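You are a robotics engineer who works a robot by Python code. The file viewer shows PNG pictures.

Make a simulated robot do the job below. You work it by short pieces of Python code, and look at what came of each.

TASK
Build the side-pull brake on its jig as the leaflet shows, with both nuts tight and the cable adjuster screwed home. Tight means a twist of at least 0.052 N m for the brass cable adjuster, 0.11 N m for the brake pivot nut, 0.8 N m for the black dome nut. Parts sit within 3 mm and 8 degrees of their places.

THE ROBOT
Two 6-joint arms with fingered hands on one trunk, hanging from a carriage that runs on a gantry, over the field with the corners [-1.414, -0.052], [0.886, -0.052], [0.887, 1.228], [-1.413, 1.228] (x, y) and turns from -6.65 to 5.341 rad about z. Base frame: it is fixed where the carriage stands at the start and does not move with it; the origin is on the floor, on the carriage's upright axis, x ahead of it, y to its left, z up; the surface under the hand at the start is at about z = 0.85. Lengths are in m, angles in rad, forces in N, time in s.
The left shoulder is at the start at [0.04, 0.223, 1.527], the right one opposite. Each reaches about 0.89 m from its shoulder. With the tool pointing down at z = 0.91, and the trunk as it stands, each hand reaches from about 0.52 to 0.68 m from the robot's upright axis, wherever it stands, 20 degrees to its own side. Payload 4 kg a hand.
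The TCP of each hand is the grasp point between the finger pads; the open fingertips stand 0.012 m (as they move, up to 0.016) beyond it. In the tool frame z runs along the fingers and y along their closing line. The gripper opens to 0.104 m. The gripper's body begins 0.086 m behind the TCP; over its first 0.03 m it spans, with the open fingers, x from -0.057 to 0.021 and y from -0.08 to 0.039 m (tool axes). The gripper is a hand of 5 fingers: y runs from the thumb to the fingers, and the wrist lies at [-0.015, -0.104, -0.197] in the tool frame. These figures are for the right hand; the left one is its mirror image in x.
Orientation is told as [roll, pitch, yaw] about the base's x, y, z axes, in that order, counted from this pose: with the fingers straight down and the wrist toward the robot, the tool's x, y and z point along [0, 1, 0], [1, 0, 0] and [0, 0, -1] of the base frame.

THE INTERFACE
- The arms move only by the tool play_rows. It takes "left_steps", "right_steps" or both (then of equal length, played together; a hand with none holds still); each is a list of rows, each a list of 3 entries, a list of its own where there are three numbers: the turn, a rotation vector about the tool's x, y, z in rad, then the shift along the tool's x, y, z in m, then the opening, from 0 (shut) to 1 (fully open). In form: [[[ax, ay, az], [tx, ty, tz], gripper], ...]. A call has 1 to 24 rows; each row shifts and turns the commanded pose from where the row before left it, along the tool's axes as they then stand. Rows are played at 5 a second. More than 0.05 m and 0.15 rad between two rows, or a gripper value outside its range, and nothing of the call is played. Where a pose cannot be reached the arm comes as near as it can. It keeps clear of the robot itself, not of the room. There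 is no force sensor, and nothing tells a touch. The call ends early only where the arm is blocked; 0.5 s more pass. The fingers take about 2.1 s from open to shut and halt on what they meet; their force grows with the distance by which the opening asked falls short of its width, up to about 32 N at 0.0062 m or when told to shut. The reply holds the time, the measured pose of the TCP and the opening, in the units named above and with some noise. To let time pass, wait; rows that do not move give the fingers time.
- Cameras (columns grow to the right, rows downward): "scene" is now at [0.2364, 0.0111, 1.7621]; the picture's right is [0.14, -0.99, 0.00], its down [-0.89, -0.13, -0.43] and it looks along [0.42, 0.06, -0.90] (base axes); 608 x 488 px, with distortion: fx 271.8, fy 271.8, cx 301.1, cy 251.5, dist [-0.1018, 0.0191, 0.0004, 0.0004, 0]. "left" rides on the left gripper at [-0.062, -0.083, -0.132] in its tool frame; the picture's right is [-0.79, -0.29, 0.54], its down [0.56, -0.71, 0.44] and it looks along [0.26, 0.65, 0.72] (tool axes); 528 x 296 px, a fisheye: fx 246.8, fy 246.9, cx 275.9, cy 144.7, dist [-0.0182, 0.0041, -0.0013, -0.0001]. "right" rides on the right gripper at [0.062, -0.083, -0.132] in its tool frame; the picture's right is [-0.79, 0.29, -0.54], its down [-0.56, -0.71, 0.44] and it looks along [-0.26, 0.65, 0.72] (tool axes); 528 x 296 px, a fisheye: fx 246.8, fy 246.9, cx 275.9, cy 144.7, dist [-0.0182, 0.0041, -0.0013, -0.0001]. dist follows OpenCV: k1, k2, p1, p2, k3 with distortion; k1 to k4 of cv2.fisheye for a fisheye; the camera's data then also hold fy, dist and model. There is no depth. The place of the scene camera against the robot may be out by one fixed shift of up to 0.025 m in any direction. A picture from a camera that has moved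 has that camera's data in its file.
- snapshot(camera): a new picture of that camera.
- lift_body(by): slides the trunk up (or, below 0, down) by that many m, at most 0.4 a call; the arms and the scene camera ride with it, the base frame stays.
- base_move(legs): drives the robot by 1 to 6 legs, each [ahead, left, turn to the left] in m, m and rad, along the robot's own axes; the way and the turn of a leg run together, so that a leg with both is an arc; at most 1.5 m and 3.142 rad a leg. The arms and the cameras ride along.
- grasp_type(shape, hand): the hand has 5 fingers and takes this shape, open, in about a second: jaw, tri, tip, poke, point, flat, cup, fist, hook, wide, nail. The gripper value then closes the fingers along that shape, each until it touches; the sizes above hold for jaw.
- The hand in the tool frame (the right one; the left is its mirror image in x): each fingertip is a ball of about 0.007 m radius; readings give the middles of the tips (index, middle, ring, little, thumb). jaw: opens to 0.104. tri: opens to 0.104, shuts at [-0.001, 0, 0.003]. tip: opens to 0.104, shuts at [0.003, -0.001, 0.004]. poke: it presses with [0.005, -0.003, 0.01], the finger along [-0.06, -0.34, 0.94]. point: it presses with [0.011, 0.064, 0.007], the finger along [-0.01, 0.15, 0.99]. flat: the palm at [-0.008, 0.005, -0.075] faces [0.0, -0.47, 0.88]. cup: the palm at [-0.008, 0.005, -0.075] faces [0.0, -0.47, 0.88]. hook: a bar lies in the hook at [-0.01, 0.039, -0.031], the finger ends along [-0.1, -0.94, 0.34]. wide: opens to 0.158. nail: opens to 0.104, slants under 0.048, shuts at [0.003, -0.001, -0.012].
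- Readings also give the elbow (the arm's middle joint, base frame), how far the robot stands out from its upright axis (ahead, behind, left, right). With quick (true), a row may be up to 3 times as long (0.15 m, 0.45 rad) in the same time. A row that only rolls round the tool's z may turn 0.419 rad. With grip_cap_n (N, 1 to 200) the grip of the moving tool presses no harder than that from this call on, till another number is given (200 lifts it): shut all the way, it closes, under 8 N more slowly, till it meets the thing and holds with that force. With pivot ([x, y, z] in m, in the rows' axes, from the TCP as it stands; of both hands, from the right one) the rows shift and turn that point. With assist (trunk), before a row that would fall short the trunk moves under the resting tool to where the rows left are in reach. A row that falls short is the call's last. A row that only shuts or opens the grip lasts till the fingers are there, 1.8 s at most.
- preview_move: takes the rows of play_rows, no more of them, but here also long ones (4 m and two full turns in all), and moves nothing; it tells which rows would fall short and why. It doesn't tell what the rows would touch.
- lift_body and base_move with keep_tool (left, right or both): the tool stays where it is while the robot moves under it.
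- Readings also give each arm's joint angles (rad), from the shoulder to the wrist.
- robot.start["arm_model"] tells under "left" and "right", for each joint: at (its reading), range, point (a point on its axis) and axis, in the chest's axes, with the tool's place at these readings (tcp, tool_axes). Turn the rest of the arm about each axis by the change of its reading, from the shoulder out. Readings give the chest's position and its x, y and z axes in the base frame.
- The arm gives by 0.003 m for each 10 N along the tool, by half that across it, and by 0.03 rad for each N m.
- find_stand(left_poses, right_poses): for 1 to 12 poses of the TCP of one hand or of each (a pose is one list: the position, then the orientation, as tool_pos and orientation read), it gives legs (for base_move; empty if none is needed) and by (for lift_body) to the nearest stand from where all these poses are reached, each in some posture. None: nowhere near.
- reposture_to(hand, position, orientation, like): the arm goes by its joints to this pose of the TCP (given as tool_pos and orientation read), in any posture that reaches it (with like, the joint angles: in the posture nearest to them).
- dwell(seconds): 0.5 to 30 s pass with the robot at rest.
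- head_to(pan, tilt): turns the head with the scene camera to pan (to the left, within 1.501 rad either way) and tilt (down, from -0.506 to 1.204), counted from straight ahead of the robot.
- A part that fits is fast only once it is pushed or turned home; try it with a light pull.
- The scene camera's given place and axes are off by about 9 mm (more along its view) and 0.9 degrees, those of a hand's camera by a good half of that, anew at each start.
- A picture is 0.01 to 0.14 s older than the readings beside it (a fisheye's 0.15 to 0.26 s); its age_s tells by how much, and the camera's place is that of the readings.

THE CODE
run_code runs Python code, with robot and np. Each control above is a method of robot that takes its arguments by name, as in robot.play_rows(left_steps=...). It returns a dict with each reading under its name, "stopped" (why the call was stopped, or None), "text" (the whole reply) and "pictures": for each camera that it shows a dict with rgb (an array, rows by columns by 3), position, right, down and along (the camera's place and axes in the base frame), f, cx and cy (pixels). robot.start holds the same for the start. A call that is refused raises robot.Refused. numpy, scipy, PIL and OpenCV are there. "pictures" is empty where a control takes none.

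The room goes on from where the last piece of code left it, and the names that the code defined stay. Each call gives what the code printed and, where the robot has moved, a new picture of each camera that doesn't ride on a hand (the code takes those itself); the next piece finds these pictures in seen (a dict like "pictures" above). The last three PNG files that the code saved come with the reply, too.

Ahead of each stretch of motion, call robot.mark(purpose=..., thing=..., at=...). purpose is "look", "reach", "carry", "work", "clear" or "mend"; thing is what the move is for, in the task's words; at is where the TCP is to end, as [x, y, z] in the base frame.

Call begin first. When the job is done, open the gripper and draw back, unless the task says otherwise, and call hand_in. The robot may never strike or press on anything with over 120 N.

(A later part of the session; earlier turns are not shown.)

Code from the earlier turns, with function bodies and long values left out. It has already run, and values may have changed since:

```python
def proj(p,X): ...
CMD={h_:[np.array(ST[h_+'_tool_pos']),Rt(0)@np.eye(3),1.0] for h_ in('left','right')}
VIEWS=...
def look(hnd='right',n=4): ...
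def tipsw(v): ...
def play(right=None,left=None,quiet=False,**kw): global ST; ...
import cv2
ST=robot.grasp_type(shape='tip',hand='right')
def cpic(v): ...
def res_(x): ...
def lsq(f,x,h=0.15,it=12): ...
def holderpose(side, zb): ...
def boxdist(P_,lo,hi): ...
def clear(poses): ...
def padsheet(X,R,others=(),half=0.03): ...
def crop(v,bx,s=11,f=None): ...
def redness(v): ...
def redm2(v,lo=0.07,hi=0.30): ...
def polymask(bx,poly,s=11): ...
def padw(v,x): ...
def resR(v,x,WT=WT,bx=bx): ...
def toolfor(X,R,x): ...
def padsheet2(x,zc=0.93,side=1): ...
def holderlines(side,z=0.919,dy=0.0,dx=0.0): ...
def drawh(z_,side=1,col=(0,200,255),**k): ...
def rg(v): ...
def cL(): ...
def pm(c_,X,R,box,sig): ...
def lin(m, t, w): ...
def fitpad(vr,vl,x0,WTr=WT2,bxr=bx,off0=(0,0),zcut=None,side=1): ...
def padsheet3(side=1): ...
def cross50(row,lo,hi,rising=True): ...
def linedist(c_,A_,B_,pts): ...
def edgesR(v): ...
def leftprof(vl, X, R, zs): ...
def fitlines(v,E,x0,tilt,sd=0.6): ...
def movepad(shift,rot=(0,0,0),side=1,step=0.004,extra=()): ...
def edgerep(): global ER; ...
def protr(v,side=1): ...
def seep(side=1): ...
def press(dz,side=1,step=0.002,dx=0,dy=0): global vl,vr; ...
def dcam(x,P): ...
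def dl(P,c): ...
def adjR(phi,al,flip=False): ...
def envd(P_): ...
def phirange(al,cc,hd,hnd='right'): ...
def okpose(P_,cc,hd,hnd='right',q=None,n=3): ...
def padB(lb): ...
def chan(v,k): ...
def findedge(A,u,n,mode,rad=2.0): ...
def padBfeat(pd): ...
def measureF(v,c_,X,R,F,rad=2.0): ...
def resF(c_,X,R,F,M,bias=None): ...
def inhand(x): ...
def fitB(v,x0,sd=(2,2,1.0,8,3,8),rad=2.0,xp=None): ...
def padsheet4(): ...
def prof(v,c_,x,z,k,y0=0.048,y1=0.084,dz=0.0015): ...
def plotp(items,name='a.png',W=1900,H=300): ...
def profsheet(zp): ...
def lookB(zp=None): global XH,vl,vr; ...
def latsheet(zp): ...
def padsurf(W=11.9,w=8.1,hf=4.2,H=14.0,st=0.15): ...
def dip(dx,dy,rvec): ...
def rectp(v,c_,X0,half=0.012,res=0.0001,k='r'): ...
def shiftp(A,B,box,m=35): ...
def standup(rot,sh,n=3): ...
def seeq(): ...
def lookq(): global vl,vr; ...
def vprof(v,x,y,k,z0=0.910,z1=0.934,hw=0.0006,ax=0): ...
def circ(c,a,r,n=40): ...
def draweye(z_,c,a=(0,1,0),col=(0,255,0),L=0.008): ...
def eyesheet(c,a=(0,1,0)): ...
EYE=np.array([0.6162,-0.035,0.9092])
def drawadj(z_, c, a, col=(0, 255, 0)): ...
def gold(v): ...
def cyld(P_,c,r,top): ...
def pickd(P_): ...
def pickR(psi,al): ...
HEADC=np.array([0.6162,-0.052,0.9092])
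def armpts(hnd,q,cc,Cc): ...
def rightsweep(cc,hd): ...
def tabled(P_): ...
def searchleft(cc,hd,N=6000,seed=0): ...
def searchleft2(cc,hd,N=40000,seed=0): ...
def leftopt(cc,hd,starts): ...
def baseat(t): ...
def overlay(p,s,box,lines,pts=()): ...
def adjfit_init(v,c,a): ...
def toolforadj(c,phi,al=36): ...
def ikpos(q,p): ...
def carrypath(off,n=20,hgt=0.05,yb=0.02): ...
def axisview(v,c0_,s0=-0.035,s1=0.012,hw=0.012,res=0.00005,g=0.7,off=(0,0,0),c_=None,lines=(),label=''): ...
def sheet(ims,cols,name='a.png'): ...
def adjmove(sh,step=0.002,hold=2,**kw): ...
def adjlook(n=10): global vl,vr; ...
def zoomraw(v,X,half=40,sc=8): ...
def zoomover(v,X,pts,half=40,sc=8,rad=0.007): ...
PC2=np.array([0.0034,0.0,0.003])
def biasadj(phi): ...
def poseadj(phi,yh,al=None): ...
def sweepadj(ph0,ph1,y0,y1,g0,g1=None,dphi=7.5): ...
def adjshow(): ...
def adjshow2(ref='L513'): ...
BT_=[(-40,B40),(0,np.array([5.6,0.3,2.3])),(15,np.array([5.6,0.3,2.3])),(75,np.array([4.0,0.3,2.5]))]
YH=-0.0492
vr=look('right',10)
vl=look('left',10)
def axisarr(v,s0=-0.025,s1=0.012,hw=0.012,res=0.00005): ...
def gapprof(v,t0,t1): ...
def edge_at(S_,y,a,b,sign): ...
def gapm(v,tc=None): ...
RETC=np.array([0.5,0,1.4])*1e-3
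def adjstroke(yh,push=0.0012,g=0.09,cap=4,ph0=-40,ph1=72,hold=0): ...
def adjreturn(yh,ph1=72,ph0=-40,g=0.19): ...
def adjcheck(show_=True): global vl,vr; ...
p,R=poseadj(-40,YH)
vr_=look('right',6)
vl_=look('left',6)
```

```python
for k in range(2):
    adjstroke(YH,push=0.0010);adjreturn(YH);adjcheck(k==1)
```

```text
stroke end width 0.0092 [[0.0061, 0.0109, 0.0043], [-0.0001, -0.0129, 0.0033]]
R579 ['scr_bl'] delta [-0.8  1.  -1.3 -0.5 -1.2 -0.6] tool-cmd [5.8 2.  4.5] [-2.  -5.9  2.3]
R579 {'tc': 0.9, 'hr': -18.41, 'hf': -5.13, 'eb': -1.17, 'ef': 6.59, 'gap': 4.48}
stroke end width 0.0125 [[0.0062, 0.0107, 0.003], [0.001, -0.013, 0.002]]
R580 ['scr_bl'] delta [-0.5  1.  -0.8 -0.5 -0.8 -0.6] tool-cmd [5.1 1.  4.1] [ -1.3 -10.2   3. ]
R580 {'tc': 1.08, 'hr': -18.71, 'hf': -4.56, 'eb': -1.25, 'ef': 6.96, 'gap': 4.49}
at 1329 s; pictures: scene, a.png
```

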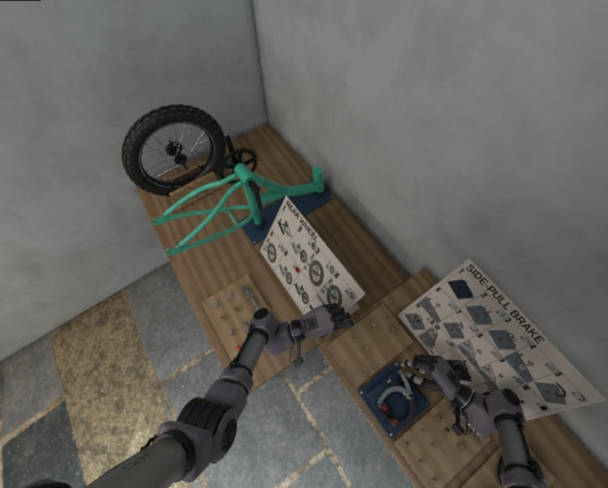

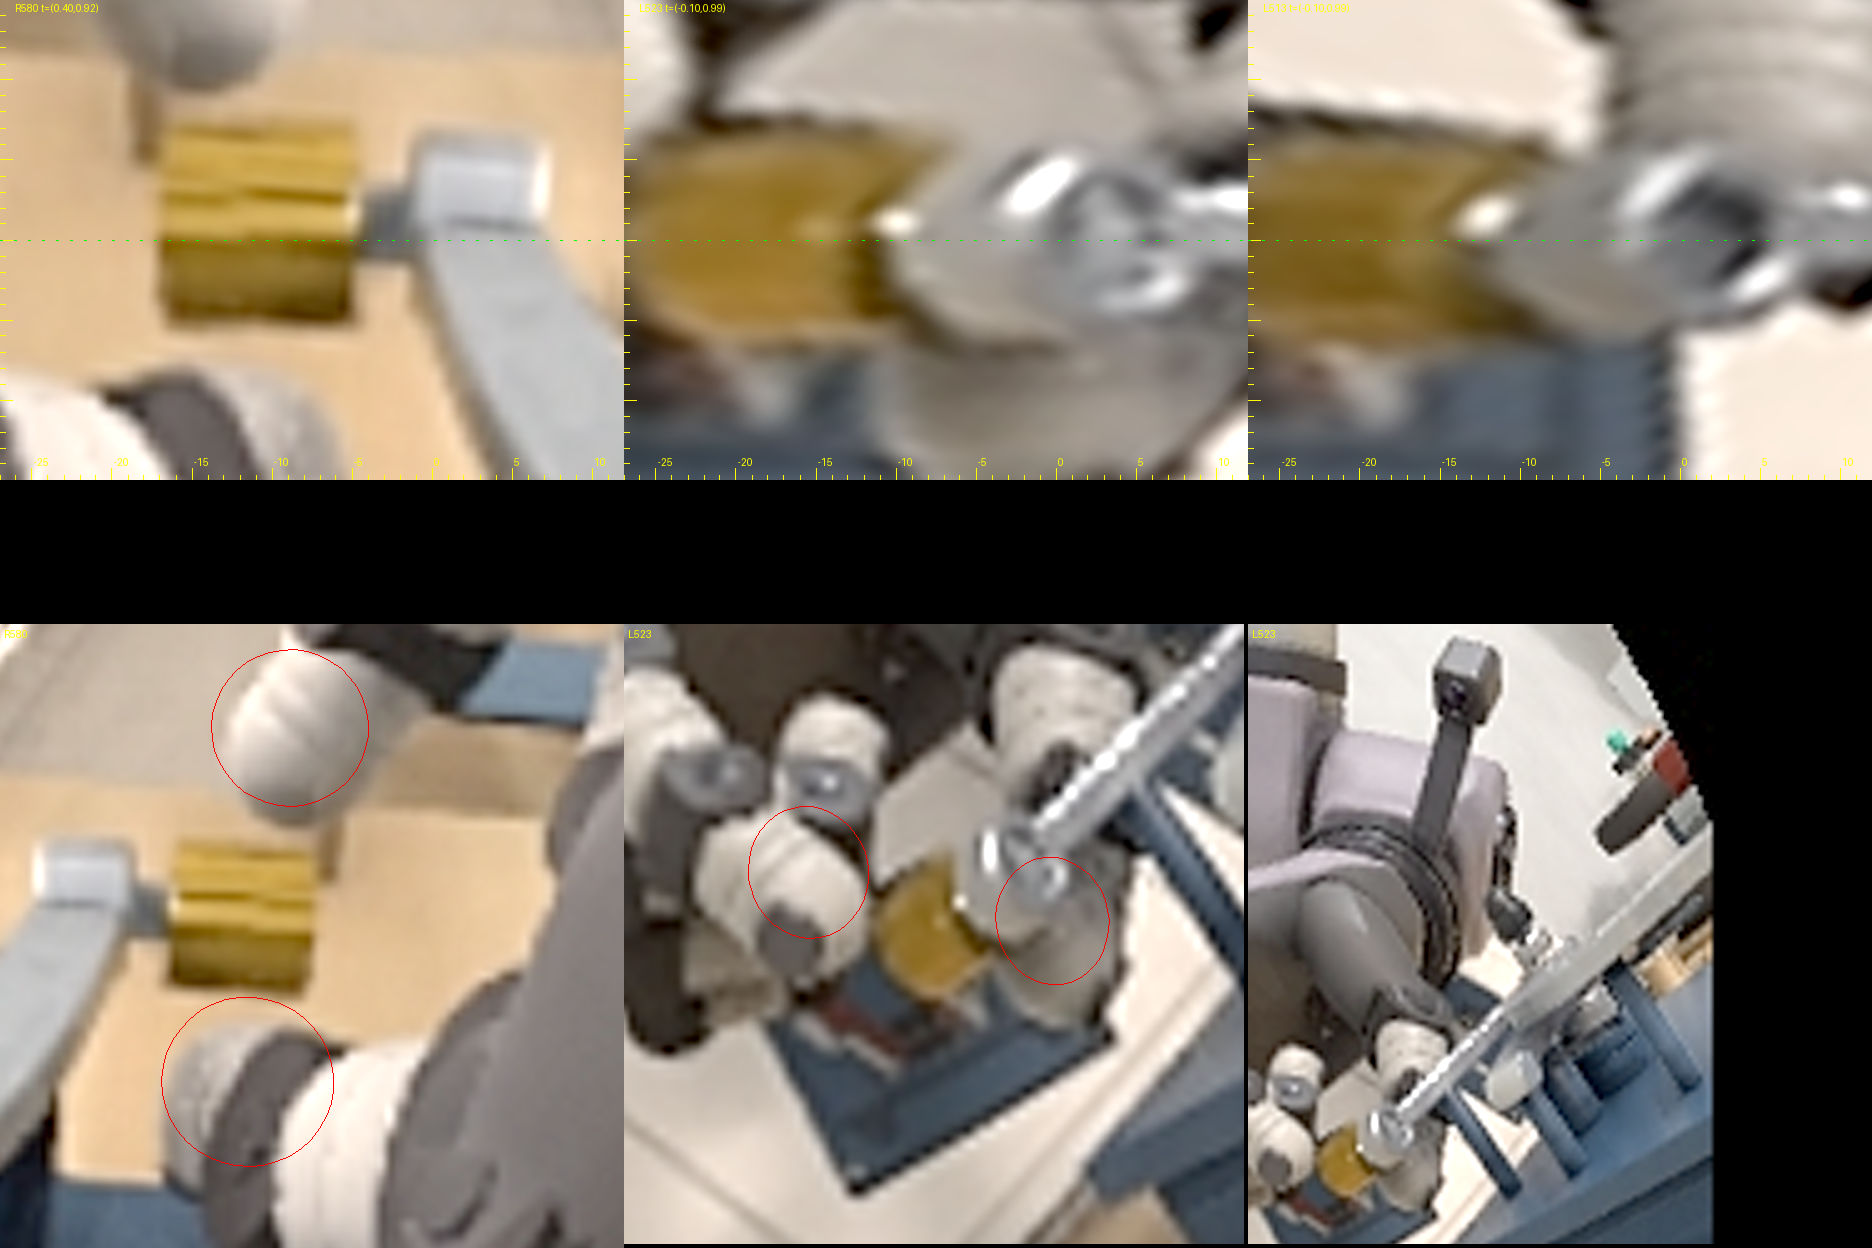

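```python
def gapm(v,tc=None):
    im,S_,T_=axisarr(v)
    if tc is None:
        m=(S_>-12)&(S_<-7);b=im[:,m,2].mean(1)/im[:,m,0].mean(1)
        dark=np.where((b<0.45)&(np.abs(T_-1.5)<9))[0];tc=0.5*(T_[dark[0]]+T_[dark[-1]])
    S_,pr=gapprof(v,tc-5.2,tc-3.8);bl=pr.mean(1)
    hr=edge_at(S_,bl,-22,-10,-1)
    S_,pr=gapprof(v,tc+3.2,tc+4.4);rb=pr[:,2]-pr[:,0];ef=edge_at(S_,rb,4,11,-1)
    S_,pr=gapprof(v,tc+5.3,tc+5.9);hf=edge_at(S_,pr[:,2],hr+10,hr+14,1)
    return dict(tc=round(float(tc),2),hr=round(hr,2),hf=round(hf,2),ef=round(ef,2),gap_r=round(ef-hr-20.4,2),gap_f=round(ef-hf-8,2))
for v in ['R571','R573','R576','R578','R579','R580']:print(v,gapm(v))
YH=-0.0480
p,R=poseadj(-40,YH);play(right=[(p+RETC,R,0.19)],quiet=True)
for k in range(3):
    adjstroke(YH,push=0.0006);adjreturn(YH);adjcheck(k==2)
```

```text
R571 {'tc': 2.0, 'hr': -17.78, 'hf': -5.24, 'ef': 8.13, 'gap_r': 5.5, 'gap_f': 5.37}
R573 {'tc': 1.18, 'hr': -18.39, 'hf': -5.88, 'ef': 6.58, 'gap_r': 4.57, 'gap_f': 4.46}
R576 {'tc': 1.08, 'hr': -18.53, 'hf': -6.05, 'ef': 6.53, 'gap_r': 4.66, 'gap_f': 4.58}
R578 {'tc': 2.48, 'hr': -15.82, 'hf': -3.54, 'ef': 8.48, 'gap_r': 3.9, 'gap_f': 4.02}
R579 {'tc': 0.93, 'hr': -17.32, 'hf': -5.01, 'ef': 6.57, 'gap_r': 3.5, 'gap_f': 3.59}
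R580 {'tc': 1.1, 'hr': -17.2, 'hf': -4.69, 'ef': 6.96, 'gap_r': 3.76, 'gap_f': 3.66}
stroke end width 0.0121 [[0.0059, 0.0113, 0.0038], [0.0008, -0.012, 0.0032]]
R581 ['scr_bl'] delta [-0.4  1.  -0.6 -0.5 -0.5 -0.6] tool-cmd [5.7 1.2 3.9] [-3.7 -6.7  0.4]
R581 {'tc': 1.48, 'hr': -15.85, 'hf': -2.8, 'ef': 8.25, 'gap_r': 3.69, 'gap_f': 3.05}
stroke end width 0.0118 [[0.0049, 0.011, 0.0033], [0.0001, -0.0119, 0.003]]
R582 ['scr_bl'] delta [-0.4  1.  -0.6 -0.5 -0.5 -0.6] tool-cmd [6.7 0.1 2.8] [-5.8 -3.6  4.6]
R582 {'tc': 1.45, 'hr': -15.32, 'hf': -2.93, 'ef': 7.85, 'gap_r': 2.77, 'gap_f': 2.78}
stroke end width 0.0117 [[0.0064, 0.0103, 0.0042], [-0.0002, -0.0132, 0.0023]]
R583 [] delta [0. 0. 0. 0. 0. 0.] tool-cmd [8.4 0.8 3.8] [-4.1 -6.3  2.4]
R583 {'tc': 3.4, 'hr': -15.3, 'hf': -2.98, 'ef': 7.87, 'gap_r': 2.77, 'gap_f': 2.86}
at 1355 s; pictures: scene, a.png
```

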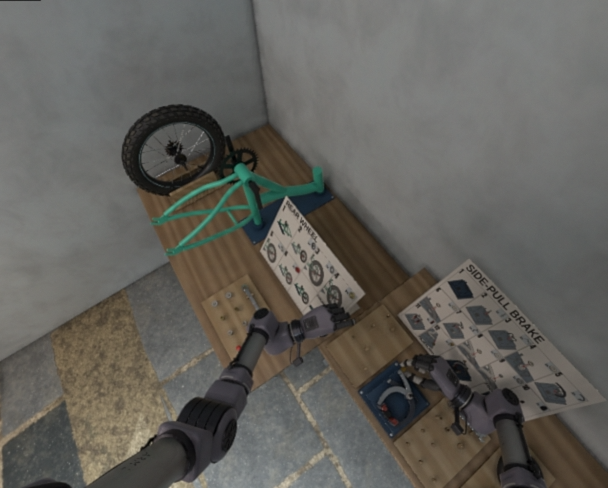

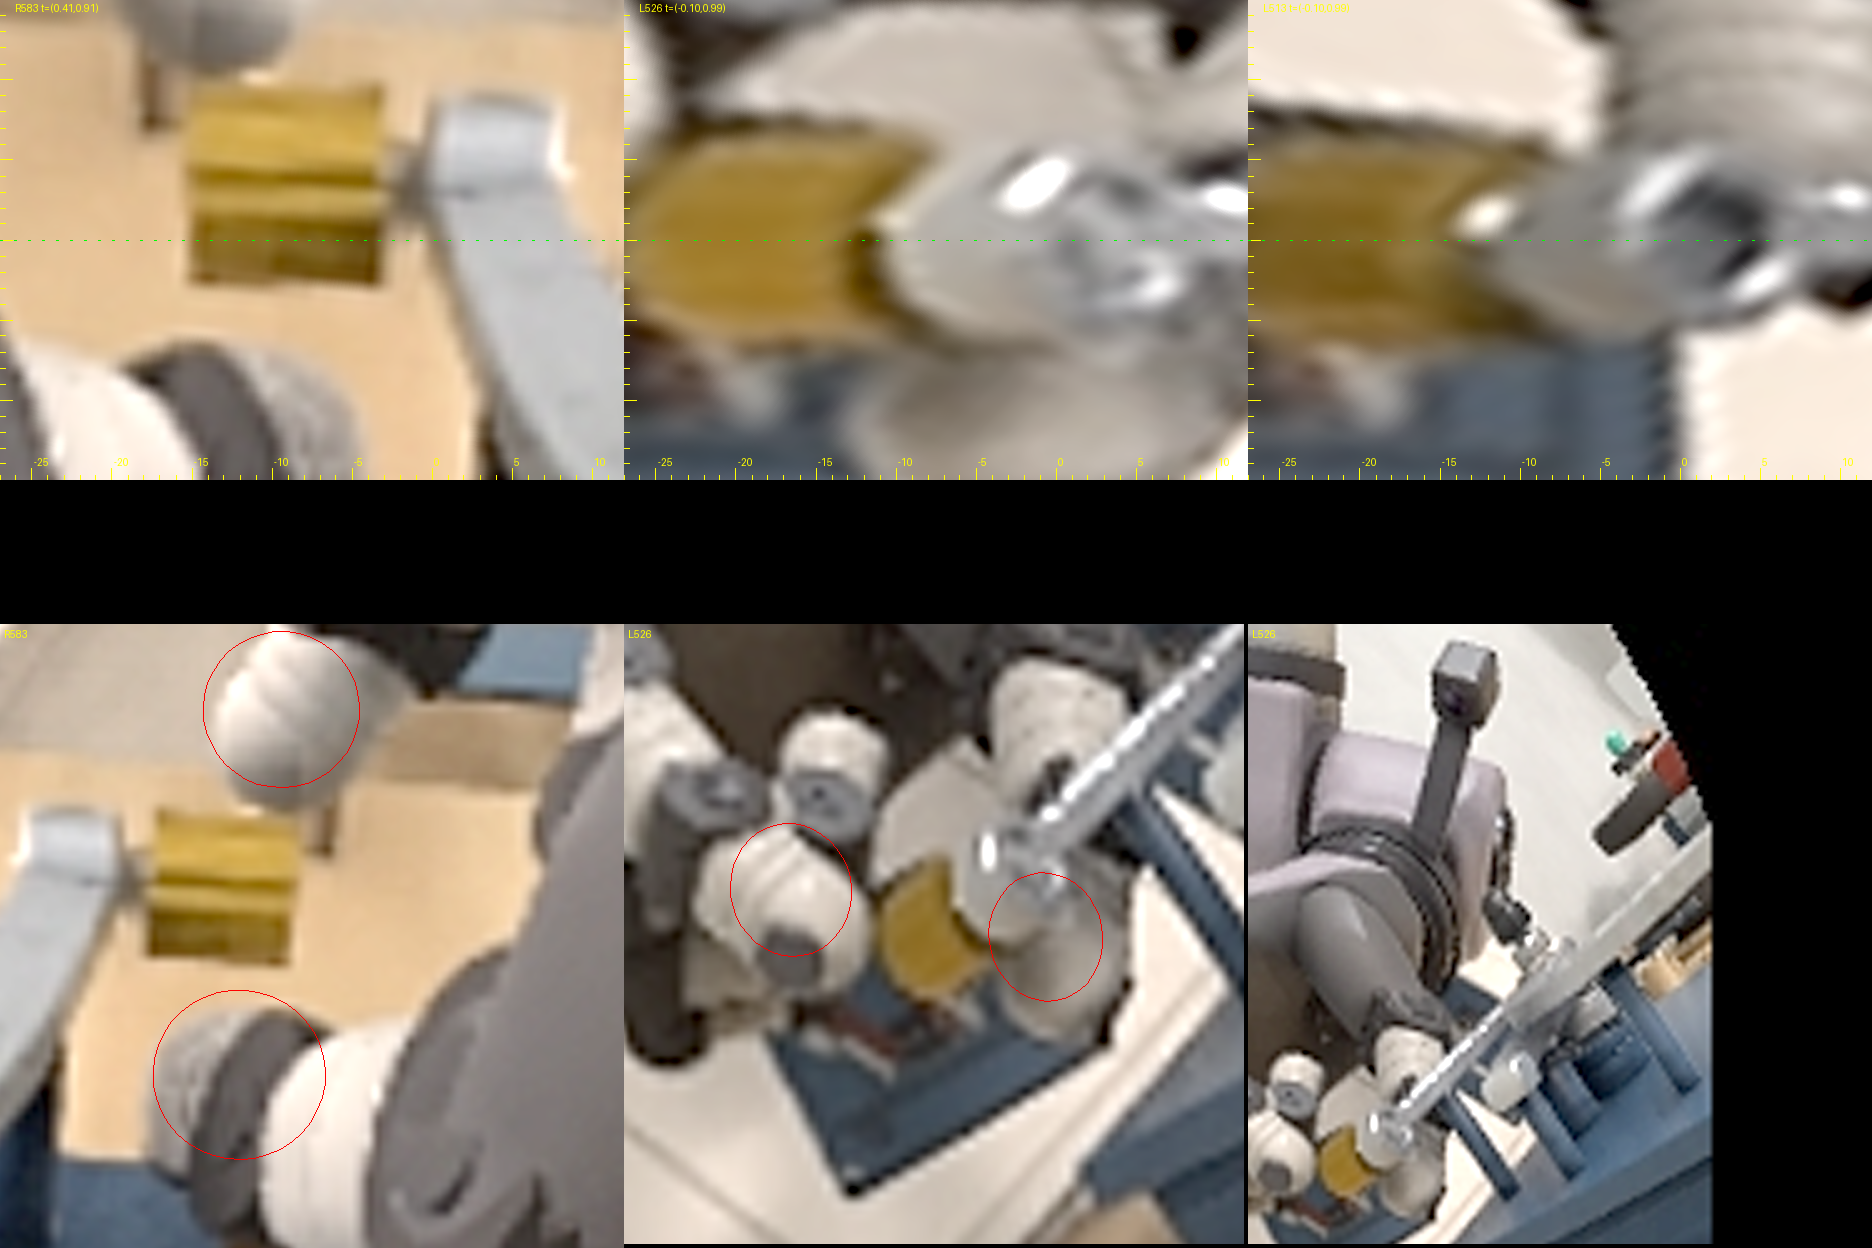

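```python
def greyv(v):return np.array(VIEWS[v][1]['rgb'],np.float32).mean(2)
def pshift(ref,v,cx_,cy_,hx,hy,srch=9,up=6):
    def get(im,hx_,hy_):
        M_=np.array([[up,0,up*(hx_-cx_)],[0,up,up*(hy_-cy_)]],np.float32);return cv2.warpAffine(im,M_,(int(2*hx_*up),int(2*hy_*up)),flags=cv2.INTER_CUBIC)
    a=get(np.array(VIEWS[ref][1]['rgb'],np.float32),hx,hy);b=get(np.array(VIEWS[v][1]['rgb'],np.float32),hx+srch,hy+srch)
    r_=cv2.matchTemplate(b,a,cv2.TM_CCOEFF_NORMED);_,mx,_,l_=cv2.minMaxLoc(r_);return np.array(l_)/up-srch,mx
def jac(v,X):
    c_=cpic(v);f_=lambda P_:np.array(proj(c_,np.array([P_]))).ravel()
    return f_(X),np.array([(f_(X+e*1e-3)-f_(X)) for e in np.eye(3)]).T
uL,JL=jac('L521',HEADC);uR,JR=jac('R578',np.array(EYE)+[0,0.004,0.002])
def handoff(vr_,vl_,pr=True):
    s1,m1=pshift('L521',vl_,uL[0]-12,uL[1]-15,7,8)
    s3,m3=pshift('L521',vl_,uL[0]+12,uL[1]-22,6,6)
    s2,m2=pshift('R578',vr_,uR[0]-3,uR[1]+5,8,12)
    sl=(s1+s3)/2
    A_=np.vstack([JL,-JR]);x=np.linalg.lstsq(A_,np.r_[sl,s2],rcond=None)[0]
    if pr:print(vr_,vl_,s1.round(1),s3.round(1),s2.round(1),round(m1,2),round(m3,2),round(m2,2),'off',x.round(1),'res',(A_@x-np.r_[sl,s2]).round(1))
    return x
for a,b in [('R573','L516'),('R576','L519'),('R578','L521'),('R579','L522'),('R580','L523'),('R581','L524'),('R582','L525'),('R583','L526')]:handoff(a,b)
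```

```text
R573 L516 [ 1.7 -1.2] [ 1.  -0.8] [ 5.5 -0.3] 0.97 0.93 0.97 off [ 0.   3.6 -0.4] res [ 0.5  0.1 -0.1  0.3]
R576 L519 [1.2 0.7] [0.8 0.3] [ 2.5 -1.8] 0.96 0.75 0.96 off [ 0.1  1.5 -1.4] res [ 0.4  0.1 -0.1  0.2]
R578 L521 [0. 0.] [0. 0.] [0. 0.] 1.0 1.0 1.0 off [0. 0. 0.] res [0. 0. 0. 0.]
R579 L522 [-0.5  0.5] [-0.3  0.5] [0.7 0.8] 0.97 0.95 0.96 off [ 1.4  0.5 -0. ] res [ 0.  0. -0.  0.]
R580 L523 [0.  0.8] [0.2 0.3] [-0.8 -0.3] 0.97 0.88 0.95 off [ 0.2 -0.5 -0.4] res [-0.2 -0.1  0.1 -0.1]
R581 L524 [-0.2  1. ] [-0.3  0.8] [-0.2 -0.8] 0.97 0.84 0.91 off [ 0.7 -0.2 -0.8] res [ 0.3  0.1 -0.1  0.1]
R582 L525 [0.2 1.5] [-0.3  0.8] [-1.5 -2.2] 0.97 0.79 0.93 off [-0.2 -1.2 -1.3] res [ 0.3  0.1 -0.1  0.2]
R583 L526 [0.  2.2] [-0.3  1.3] [-0.5 -2.5] 0.98 0.64 0.94 off [ 0.8 -0.5 -1.9] res [ 0.6  0.2 -0.2  0.3]
at 1355 s; pictures: none, as the robot has not moved
```

```python
TGT=np.array([0,2.8,0.4])
def adjcorrect(gain=0.85):
    global BT_
    e=handoff(vr,vl)-TGT
    BT_=[(a,b+gain*e) for a,b in BT_];return e
def adjcycle(n,cap=4,g=0.09,push=0.0004,last=True):
    global BT_
    for k in range(n):
        e=adjcorrect()
        if np.linalg.norm(e)>1.5:
            p,R=poseadj(-40,YH);play(right=[(p+RETC,R,0.19)],quiet=True)
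        adjstroke(YH,push=push,cap=cap,g=g)
        BT_=[(a,b+np.array([0.1,-0.25,-0.25])) for a,b in BT_]
        adjreturn(YH);adjcheck(last and k==n-1)
adjcycle(4);handoff(vr,vl)
```

```text
R583 L526 [0.  2.2] [-0.3  1.3] [-0.5 -2.5] 0.98 0.64 0.94 off [ 0.8 -0.5 -1.9] res [ 0.6  0.2 -0.2  0.3]
stroke end width 0.0099 [[0.0059, 0.0102, 0.004], [0.0008, -0.0129, 0.0028]]
R584 [] delta [0. 0. 0. 0. 0. 0.] tool-cmd [7.8 1.2 3.8] [-0.3 -8.8  3.5]
R584 {'tc': 2.73, 'hr': -14.18, 'hf': -2.43, 'ef': 8.68, 'gap_r': 2.45, 'gap_f': 3.11}
R584 L527 [ 0.2 -1.2] [ 0.5 -0.8] [3.5 1.5] 0.99 0.92 0.9 off [0.6 2.4 0.6] res [ 0.1  0.  -0.   0.1]
stroke end width 0.0074 [[0.0069, 0.0122, 0.005], [-0.0011, -0.012, 0.0041]]
R585 ['scr_bl'] delta [-0.1  0.1 -0.1 -0.1 -0.1 -0.1] tool-cmd [5.9 1.2 2.7] [-5.7 -7.3  3.8]
R585 {'tc': 1.03, 'hr': -14.51, 'hf': -1.86, 'ef': 8.52, 'gap_r': 2.64, 'gap_f': 2.38}
R585 L528 [ 0.3 -1. ] [ 1.2 -1.2] [4.8 0.8] 0.96 0.93 0.73 off [0.5 3.3 0.2] res [ 0.4  0.1 -0.1  0.2]
stroke end width 0.0114 [[0.0056, 0.0098, 0.0026], [-0.0008, -0.0137, 0.0028]]
R586 ['scr_bl'] delta [-0.2  0.9 -0.4 -0.4 -0.4 -0.5] tool-cmd [6.9 0.8 3.6] [-7.1 -5.3  3.5]
R586 {'tc': 1.38, 'hr': -14.2, 'hf': -1.66, 'ef': 8.07, 'gap_r': 1.88, 'gap_f': 1.74}
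R586 L529 [ 0.8 -3. ] [ 1.8 -2.5] [4.  2.7] 0.98 0.86 0.67 off [-1.2  2.9  2. ] res [-0.6 -0.2  0.2 -0.3]
stroke end width 0.0118 [[0.0063, 0.011, 0.0024], [0.0, -0.0114, 0.0035]]
R587 ['scr_bl'] delta [-0.3  1.  -0.6 -0.5 -0.5 -0.6] tool-cmd [7.4 0.9 3.3] [-4.1 -9.6  4.5]
R587 {'tc': 1.25, 'hr': -13.84, 'hf': -1.74, 'ef': 8.24, 'gap_r': 1.68, 'gap_f': 1.99}
R587 L530 [ 0.3 -1.3] [ 0.8 -1.2] [4.2 1.7] 0.98 0.92 0.68 off [0.5 2.9 0.7] res [ 0.1  0.  -0.   0. ]
at 1390 s; pictures: scene, a.png
```

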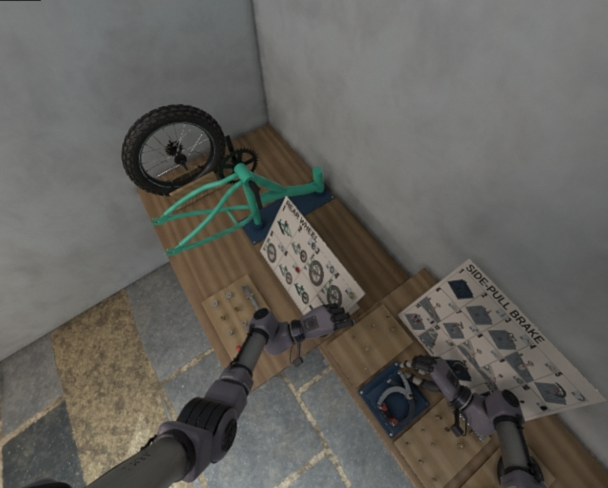

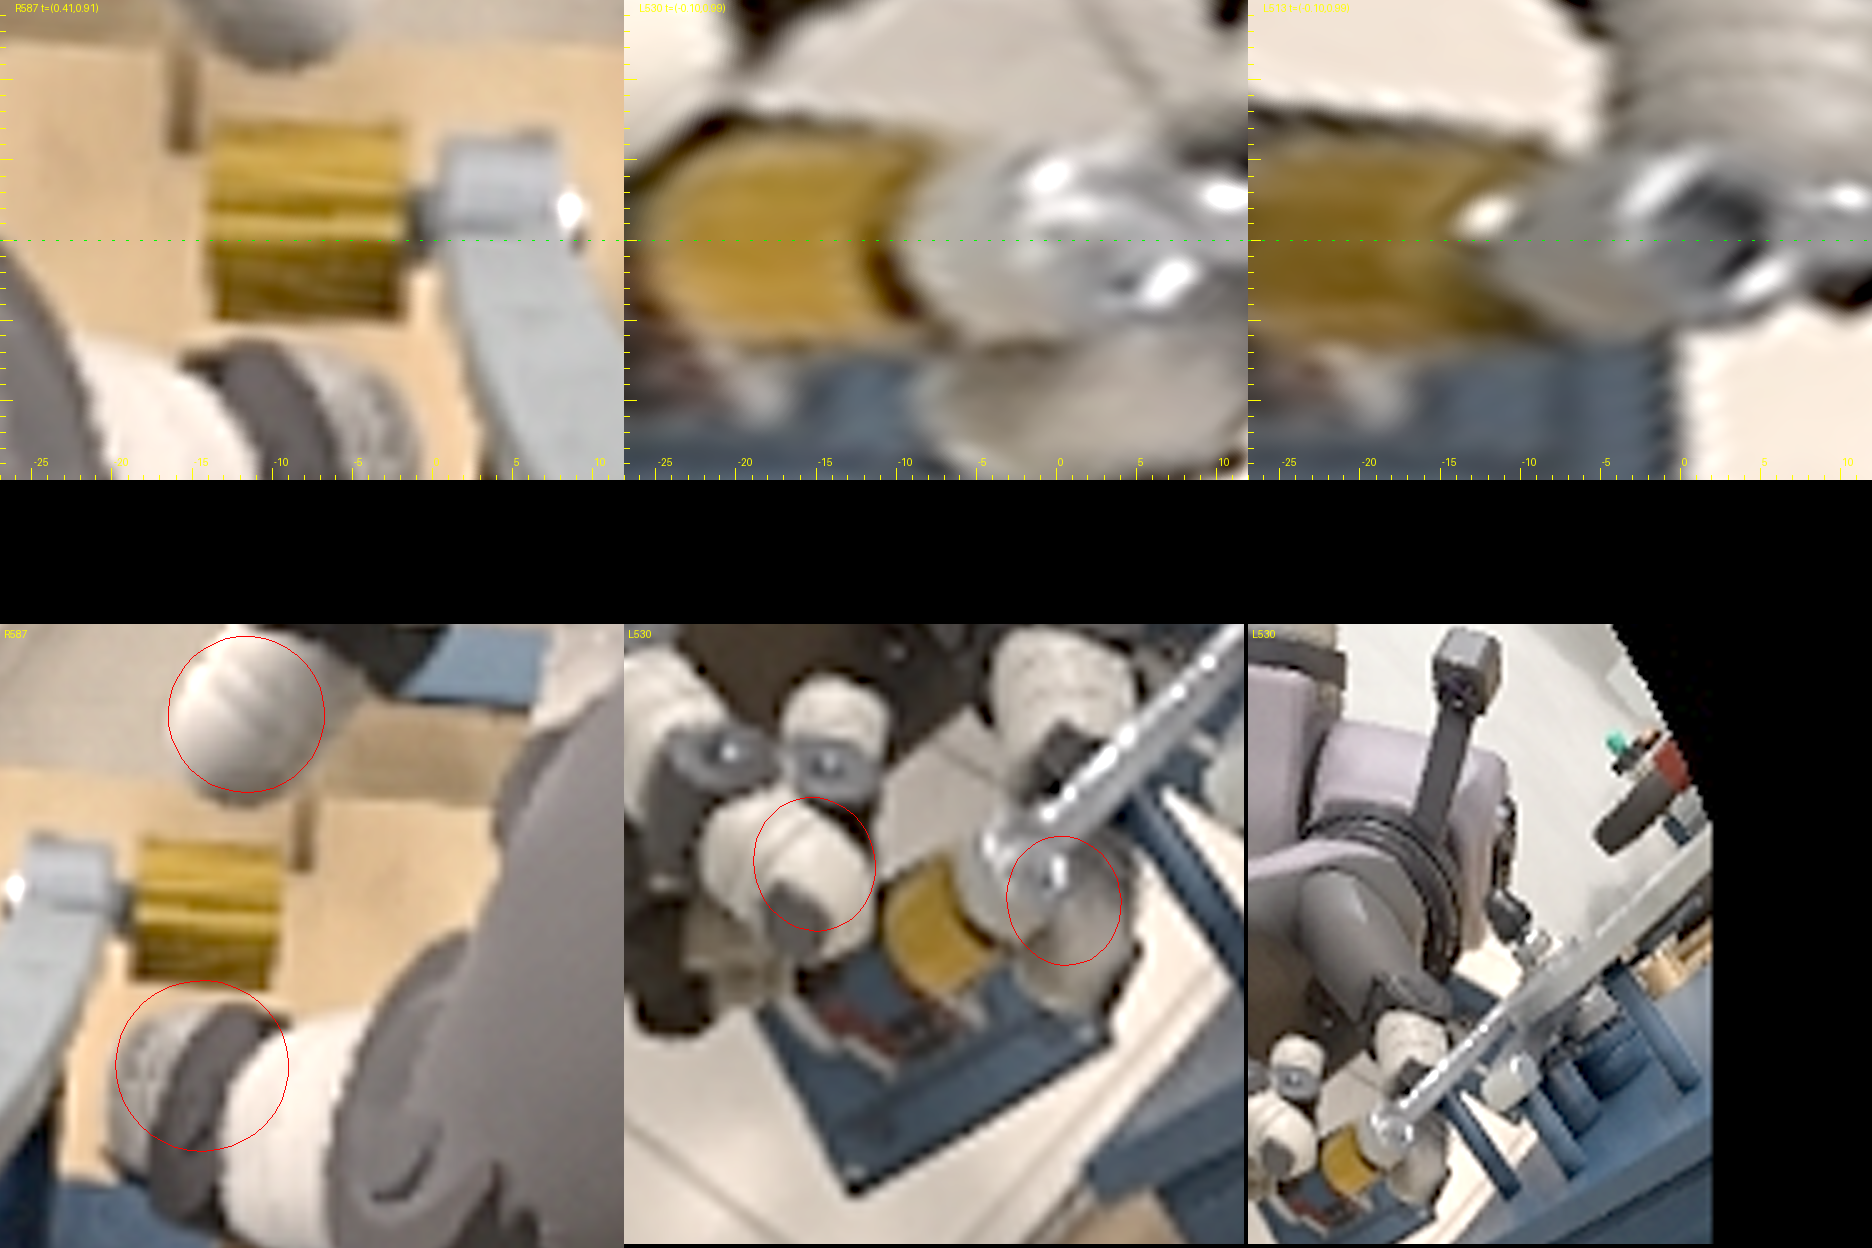

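```python
def handoff(vr_,vl_,pr=True):
    s1,m1=pshift('L521',vl_,uL[0]-12,uL[1]-15,7,8)
    s3,m3=pshift('L521',vl_,uL[0]+12,uL[1]-22,6,6)
    s2,m2=pshift('R578',vr_,uR[0]-2,uR[1]+3,5,12);s4,m4=pshift('R578',vr_,uR[0]-6,uR[1]+18,9,7,srch=9)
    sl=(s1+s3)/2
    A_=np.vstack([JL,-JR]);x=np.linalg.lstsq(A_,np.r_[sl,s2],rcond=None)[0]
    if pr:print(vr_,vl_,s1.round(1),s3.round(1),s2.round(1),s4.round(1),round(m1,2),round(m3,2),round(m2,2),'off',x.round(1),'res',(A_@x-np.r_[sl,s2]).round(1))
    return x
for a,b in [('R583','L526'),('R585','L528'),('R586','L529'),('R587','L530')]:handoff(a,b)
print(uR,uL)
zoomraw('R578',np.array(EYE)+[0,0.004,0.002],30,10).save('b.png')
```

```text
R583 L526 [0.  2.2] [-0.3  1.3] [-0.2 -2.7] [ 1.8 -6.2] 0.98 0.64 0.92 off [ 0.8 -0.3 -2. ] res [ 0.7  0.2 -0.2  0.4]
R585 L528 [ 0.3 -1. ] [ 1.2 -1.2] [5.2 0.7] [ 6.8 -2. ] 0.96 0.93 0.87 off [0.5 3.5 0.1] res [ 0.5  0.1 -0.1  0.3]
R586 L529 [ 0.8 -3. ] [ 1.8 -2.5] [4.7 2.5] [ 6.3 -0.8] 0.98 0.86 0.84 off [-1.   3.3  1.8] res [-0.4 -0.1  0.1 -0.2]
R587 L530 [ 0.3 -1.3] [ 0.8 -1.2] [4.8 1.5] [ 6.7 -1.8] 0.98 0.92 0.8 off [0.7 3.3 0.6] res [ 0.3  0.1 -0.1  0.1]
[248.9231 195.6327] [454.4888 111.185 ]
at 1390 s; pictures: b.png
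```

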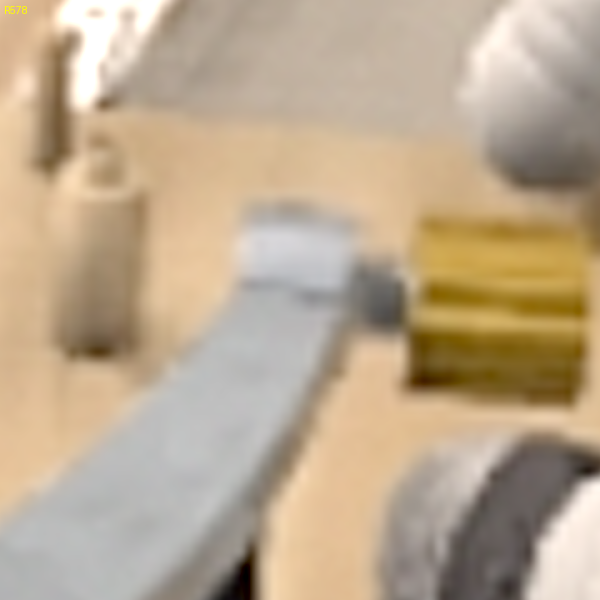

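```python
TGT=np.array([0.2,3.0,0.3])
adjcycle(4,push=0.0002);handoff(vr,vl)
```

```text
R587 L530 [ 0.3 -1.3] [ 0.8 -1.2] [4.8 1.5] [ 6.7 -1.8] 0.98 0.92 0.8 off [0.7 3.3 0.6] res [ 0.3  0.1 -0.1  0.1]
stroke end width 0.0109 [[0.0062, 0.0104, 0.0046], [-0.0005, -0.0123, 0.0032]]
R588 ['scr_bl'] delta [-0.   0.7 -0.1 -0.3 -0.1 -0.4] tool-cmd [5.8 1.  3.7] [-4.9 -6.7  3.5]
R588 {'tc': 1.15, 'hr': -13.85, 'hf': -1.28, 'ef': 8.36, 'gap_r': 1.81, 'gap_f': 1.64}
R588 L531 [ 1.2 -2.2] [ 1.2 -1.7] [5.3 0.8] [ 6.8 -1.7] 0.98 0.91 0.8 off [-0.5  3.6  0.6] res [ 0.3  0.1 -0.1  0.2]
stroke end width 0.0093 [[0.0064, 0.0109, 0.0035], [0.0007, -0.0128, 0.0029]]
R589 ['scr_bl'] delta [-0.   0.8 -0.2 -0.4 -0.1 -0.5] tool-cmd [ 7.  -0.3  4.2] [-3.9 -6.   6.2]
R589 {'tc': 1.33, 'hr': -14.01, 'hf': -1.76, 'ef': 8.07, 'gap_r': 1.68, 'gap_f': 1.83}
R589 L532 [-0.2 -1.7] [ 0.8 -1.2] [3.  2.3] [ 5. -1.] 0.97 0.89 0.88 off [0.4 2.2 1.3] res [-0.2 -0.1  0.1 -0.1]
stroke end width 0.0122 [[0.0058, 0.0109, 0.0037], [-0.001, -0.0121, 0.003]]
R590 [] delta [0. 0. 0. 0. 0. 0.] tool-cmd [6.8 2.3 4.7] [-0.5 -8.7  6.5]
R590 {'tc': 2.55, 'hr': -12.23, 'hf': 0.21, 'ef': 9.68, 'gap_r': 1.51, 'gap_f': 1.47}
R590 L533 [ 1.7 -2. ] [ 2.  -1.8] [6.3 0.2] [ 8.3 -3.5] 0.98 0.93 0.82 off [-0.8  4.2  0.1] res [ 0.3  0.1 -0.1  0.2]
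stroke end width 0.0126 [[0.0064, 0.0101, 0.0035], [-0.0008, -0.0125, 0.0033]]
R591 [] delta [0. 0. 0. 0. 0. 0.] tool-cmd [7.1 1.7 5.1] [-2.7 -7.7  4.1]
R591 {'tc': 2.63, 'hr': -11.97, 'hf': 0.39, 'ef': 9.64, 'gap_r': 1.21, 'gap_f': 1.24}
R591 L534 [ 0.3 -1.8] [ 1.2 -1.5] [4.  1.8] [ 6.3 -2. ] 0.98 0.92 0.87 off [-0.   2.8  1. ] res [-0.1 -0.   0.  -0. ]
at 1424 s; pictures: scene, a.png
```

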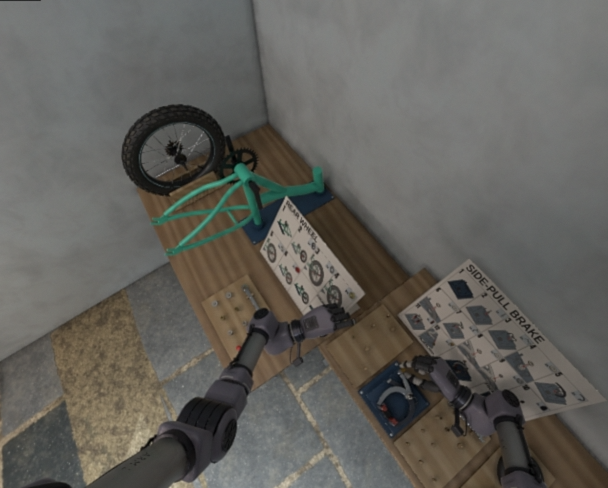

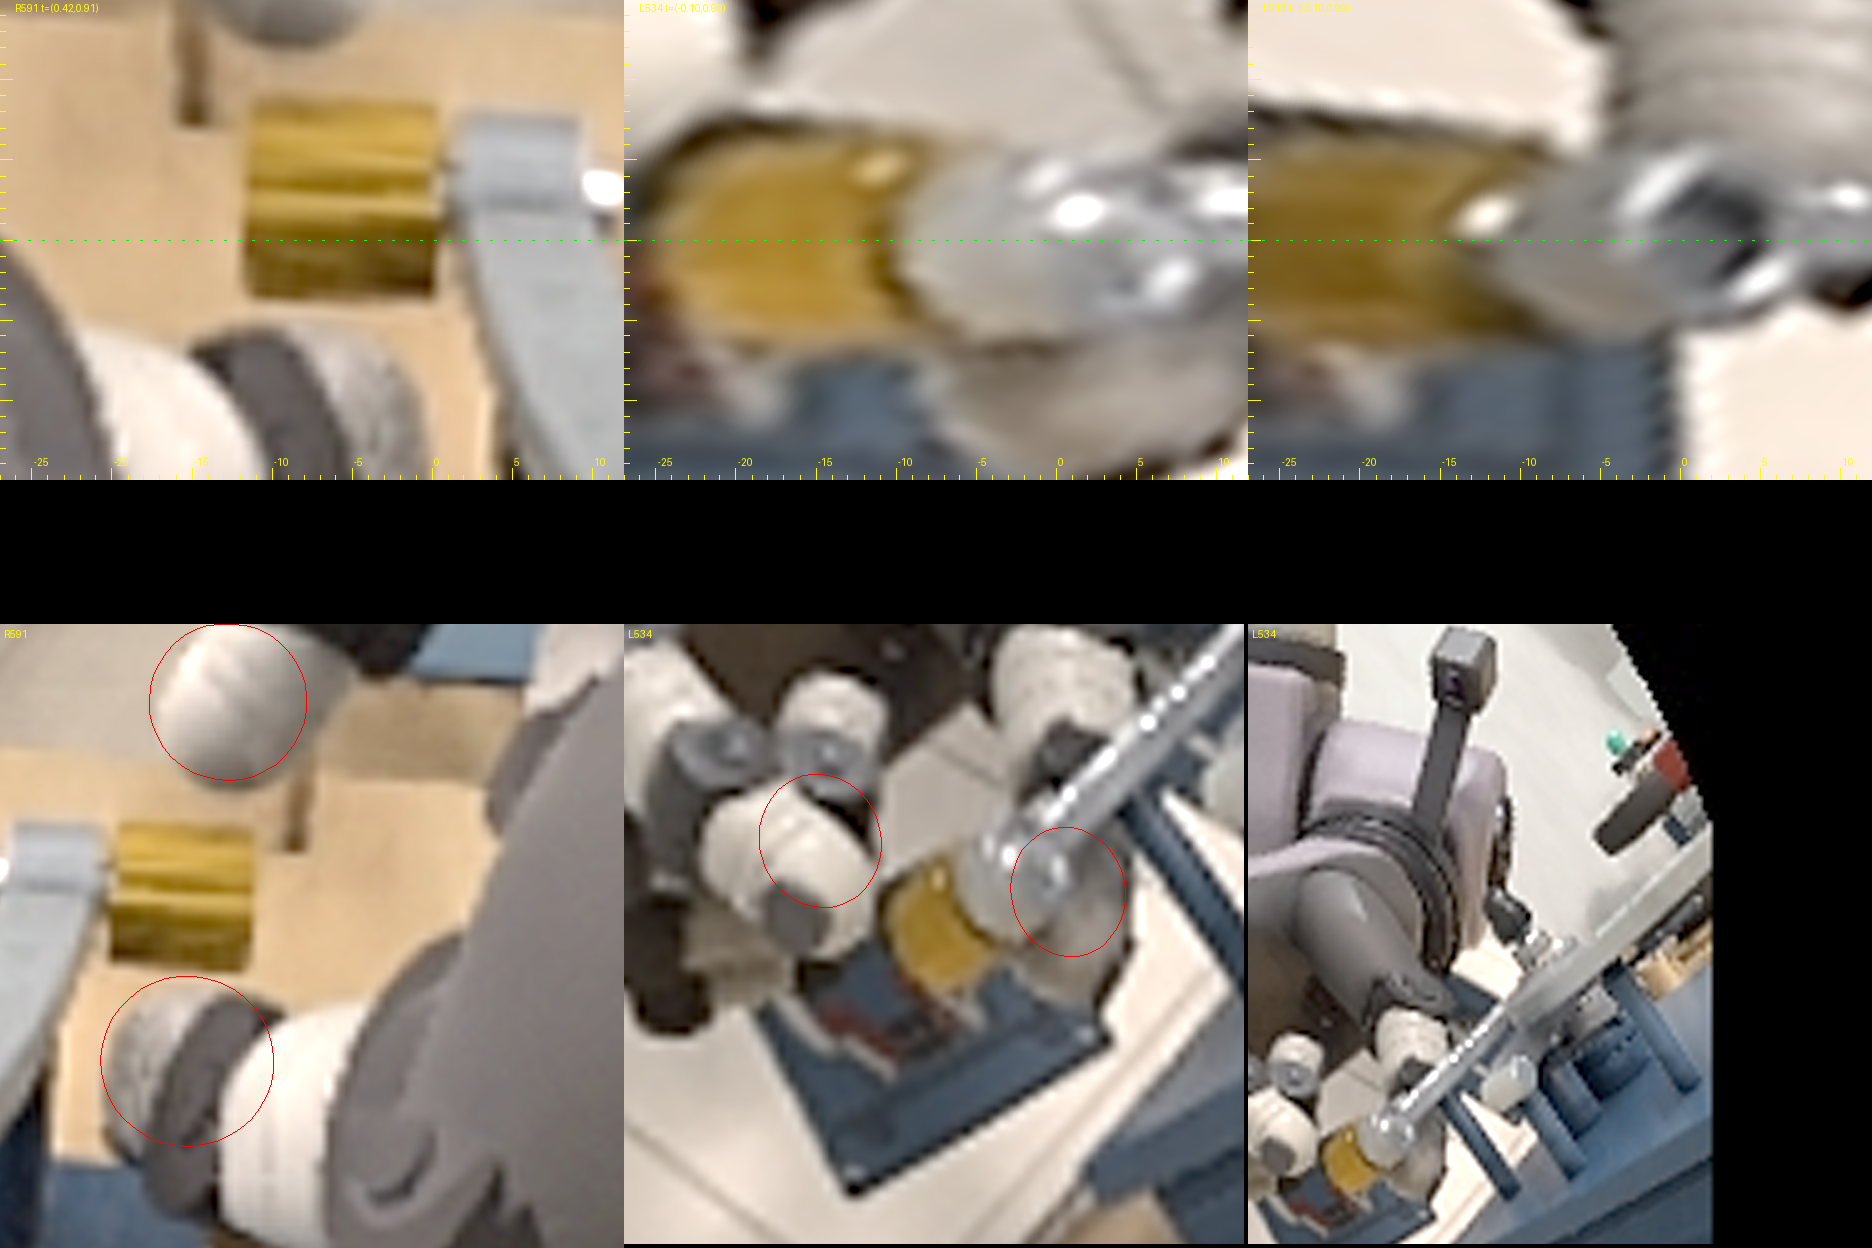

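```python
adjcycle(3,push=0.0002,cap=6,g=0.075);handoff(vr,vl)
```

```text
R591 L534 [ 0.3 -1.8] [ 1.2 -1.5] [4.  1.8] [ 6.3 -2. ] 0.98 0.92 0.87 off [-0.   2.8  1. ] res [-0.1 -0.   0.  -0. ]
stroke end width 0.0102 [[0.006, 0.0094, 0.0037], [-0.0004, -0.0136, 0.0037]]
R592 ['scr_bl'] delta [-0.1  0.7 -0.2 -0.3 -0.2 -0.4] tool-cmd [6.8 0.6 4. ] [-6.3 -6.2  4.4]
R592 {'tc': 1.08, 'hr': -12.78, 'hf': -0.39, 'ef': 8.21, 'gap_r': 0.59, 'gap_f': 0.6}
R592 L535 [ 0.5 -2.2] [ 1.5 -1.7] [4.5 2. ] [ 6.7 -1.5] 0.97 0.91 0.85 off [-0.2  3.2  1.2] res [-0.2 -0.   0.  -0.1]
stroke end width 0.0102 [[0.0061, 0.0099, 0.0047], [0.0006, -0.0131, 0.003]]
R593 ['scr_bl'] delta [-0.4  0.3 -0.5 -0.2 -0.5 -0.2] tool-cmd [6.5 1.  4.8] [-2.2 -7.8  4.9]
R593 {'tc': 1.18, 'hr': -12.3, 'hf': 0.13, 'ef': 8.67, 'gap_r': 0.57, 'gap_f': 0.53}
R593 L536 [ 0.3 -1.3] [ 1. -1.] [5.  2.5] [ 6.8 -0.2] 0.97 0.96 0.88 off [1.3 3.6 0.9] res [-0.1 -0.   0.  -0.1]
stroke end width 0.0102 [[0.0056, 0.0118, 0.0032], [-0.0003, -0.0122, 0.0032]]
R594 ['scr_bl'] delta [-0.6  0.2 -0.8 -0.1 -0.7 -0.1] tool-cmd [5.6 1.  4.2] [-1.4 -4.1  0.3]
R594 {'tc': 0.95, 'hr': -12.18, 'hf': 0.17, 'ef': 8.57, 'gap_r': 0.35, 'gap_f': 0.4}
R594 L537 [ 1.3 -1.8] [ 1.8 -1.8] [4.7 0.2] [ 6.8 -2.5] 0.98 0.94 0.86 off [-1.2  3.1  0.3] res [ 0.1  0.  -0.   0.1]
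at 1450 s; pictures: scene, a.png
```

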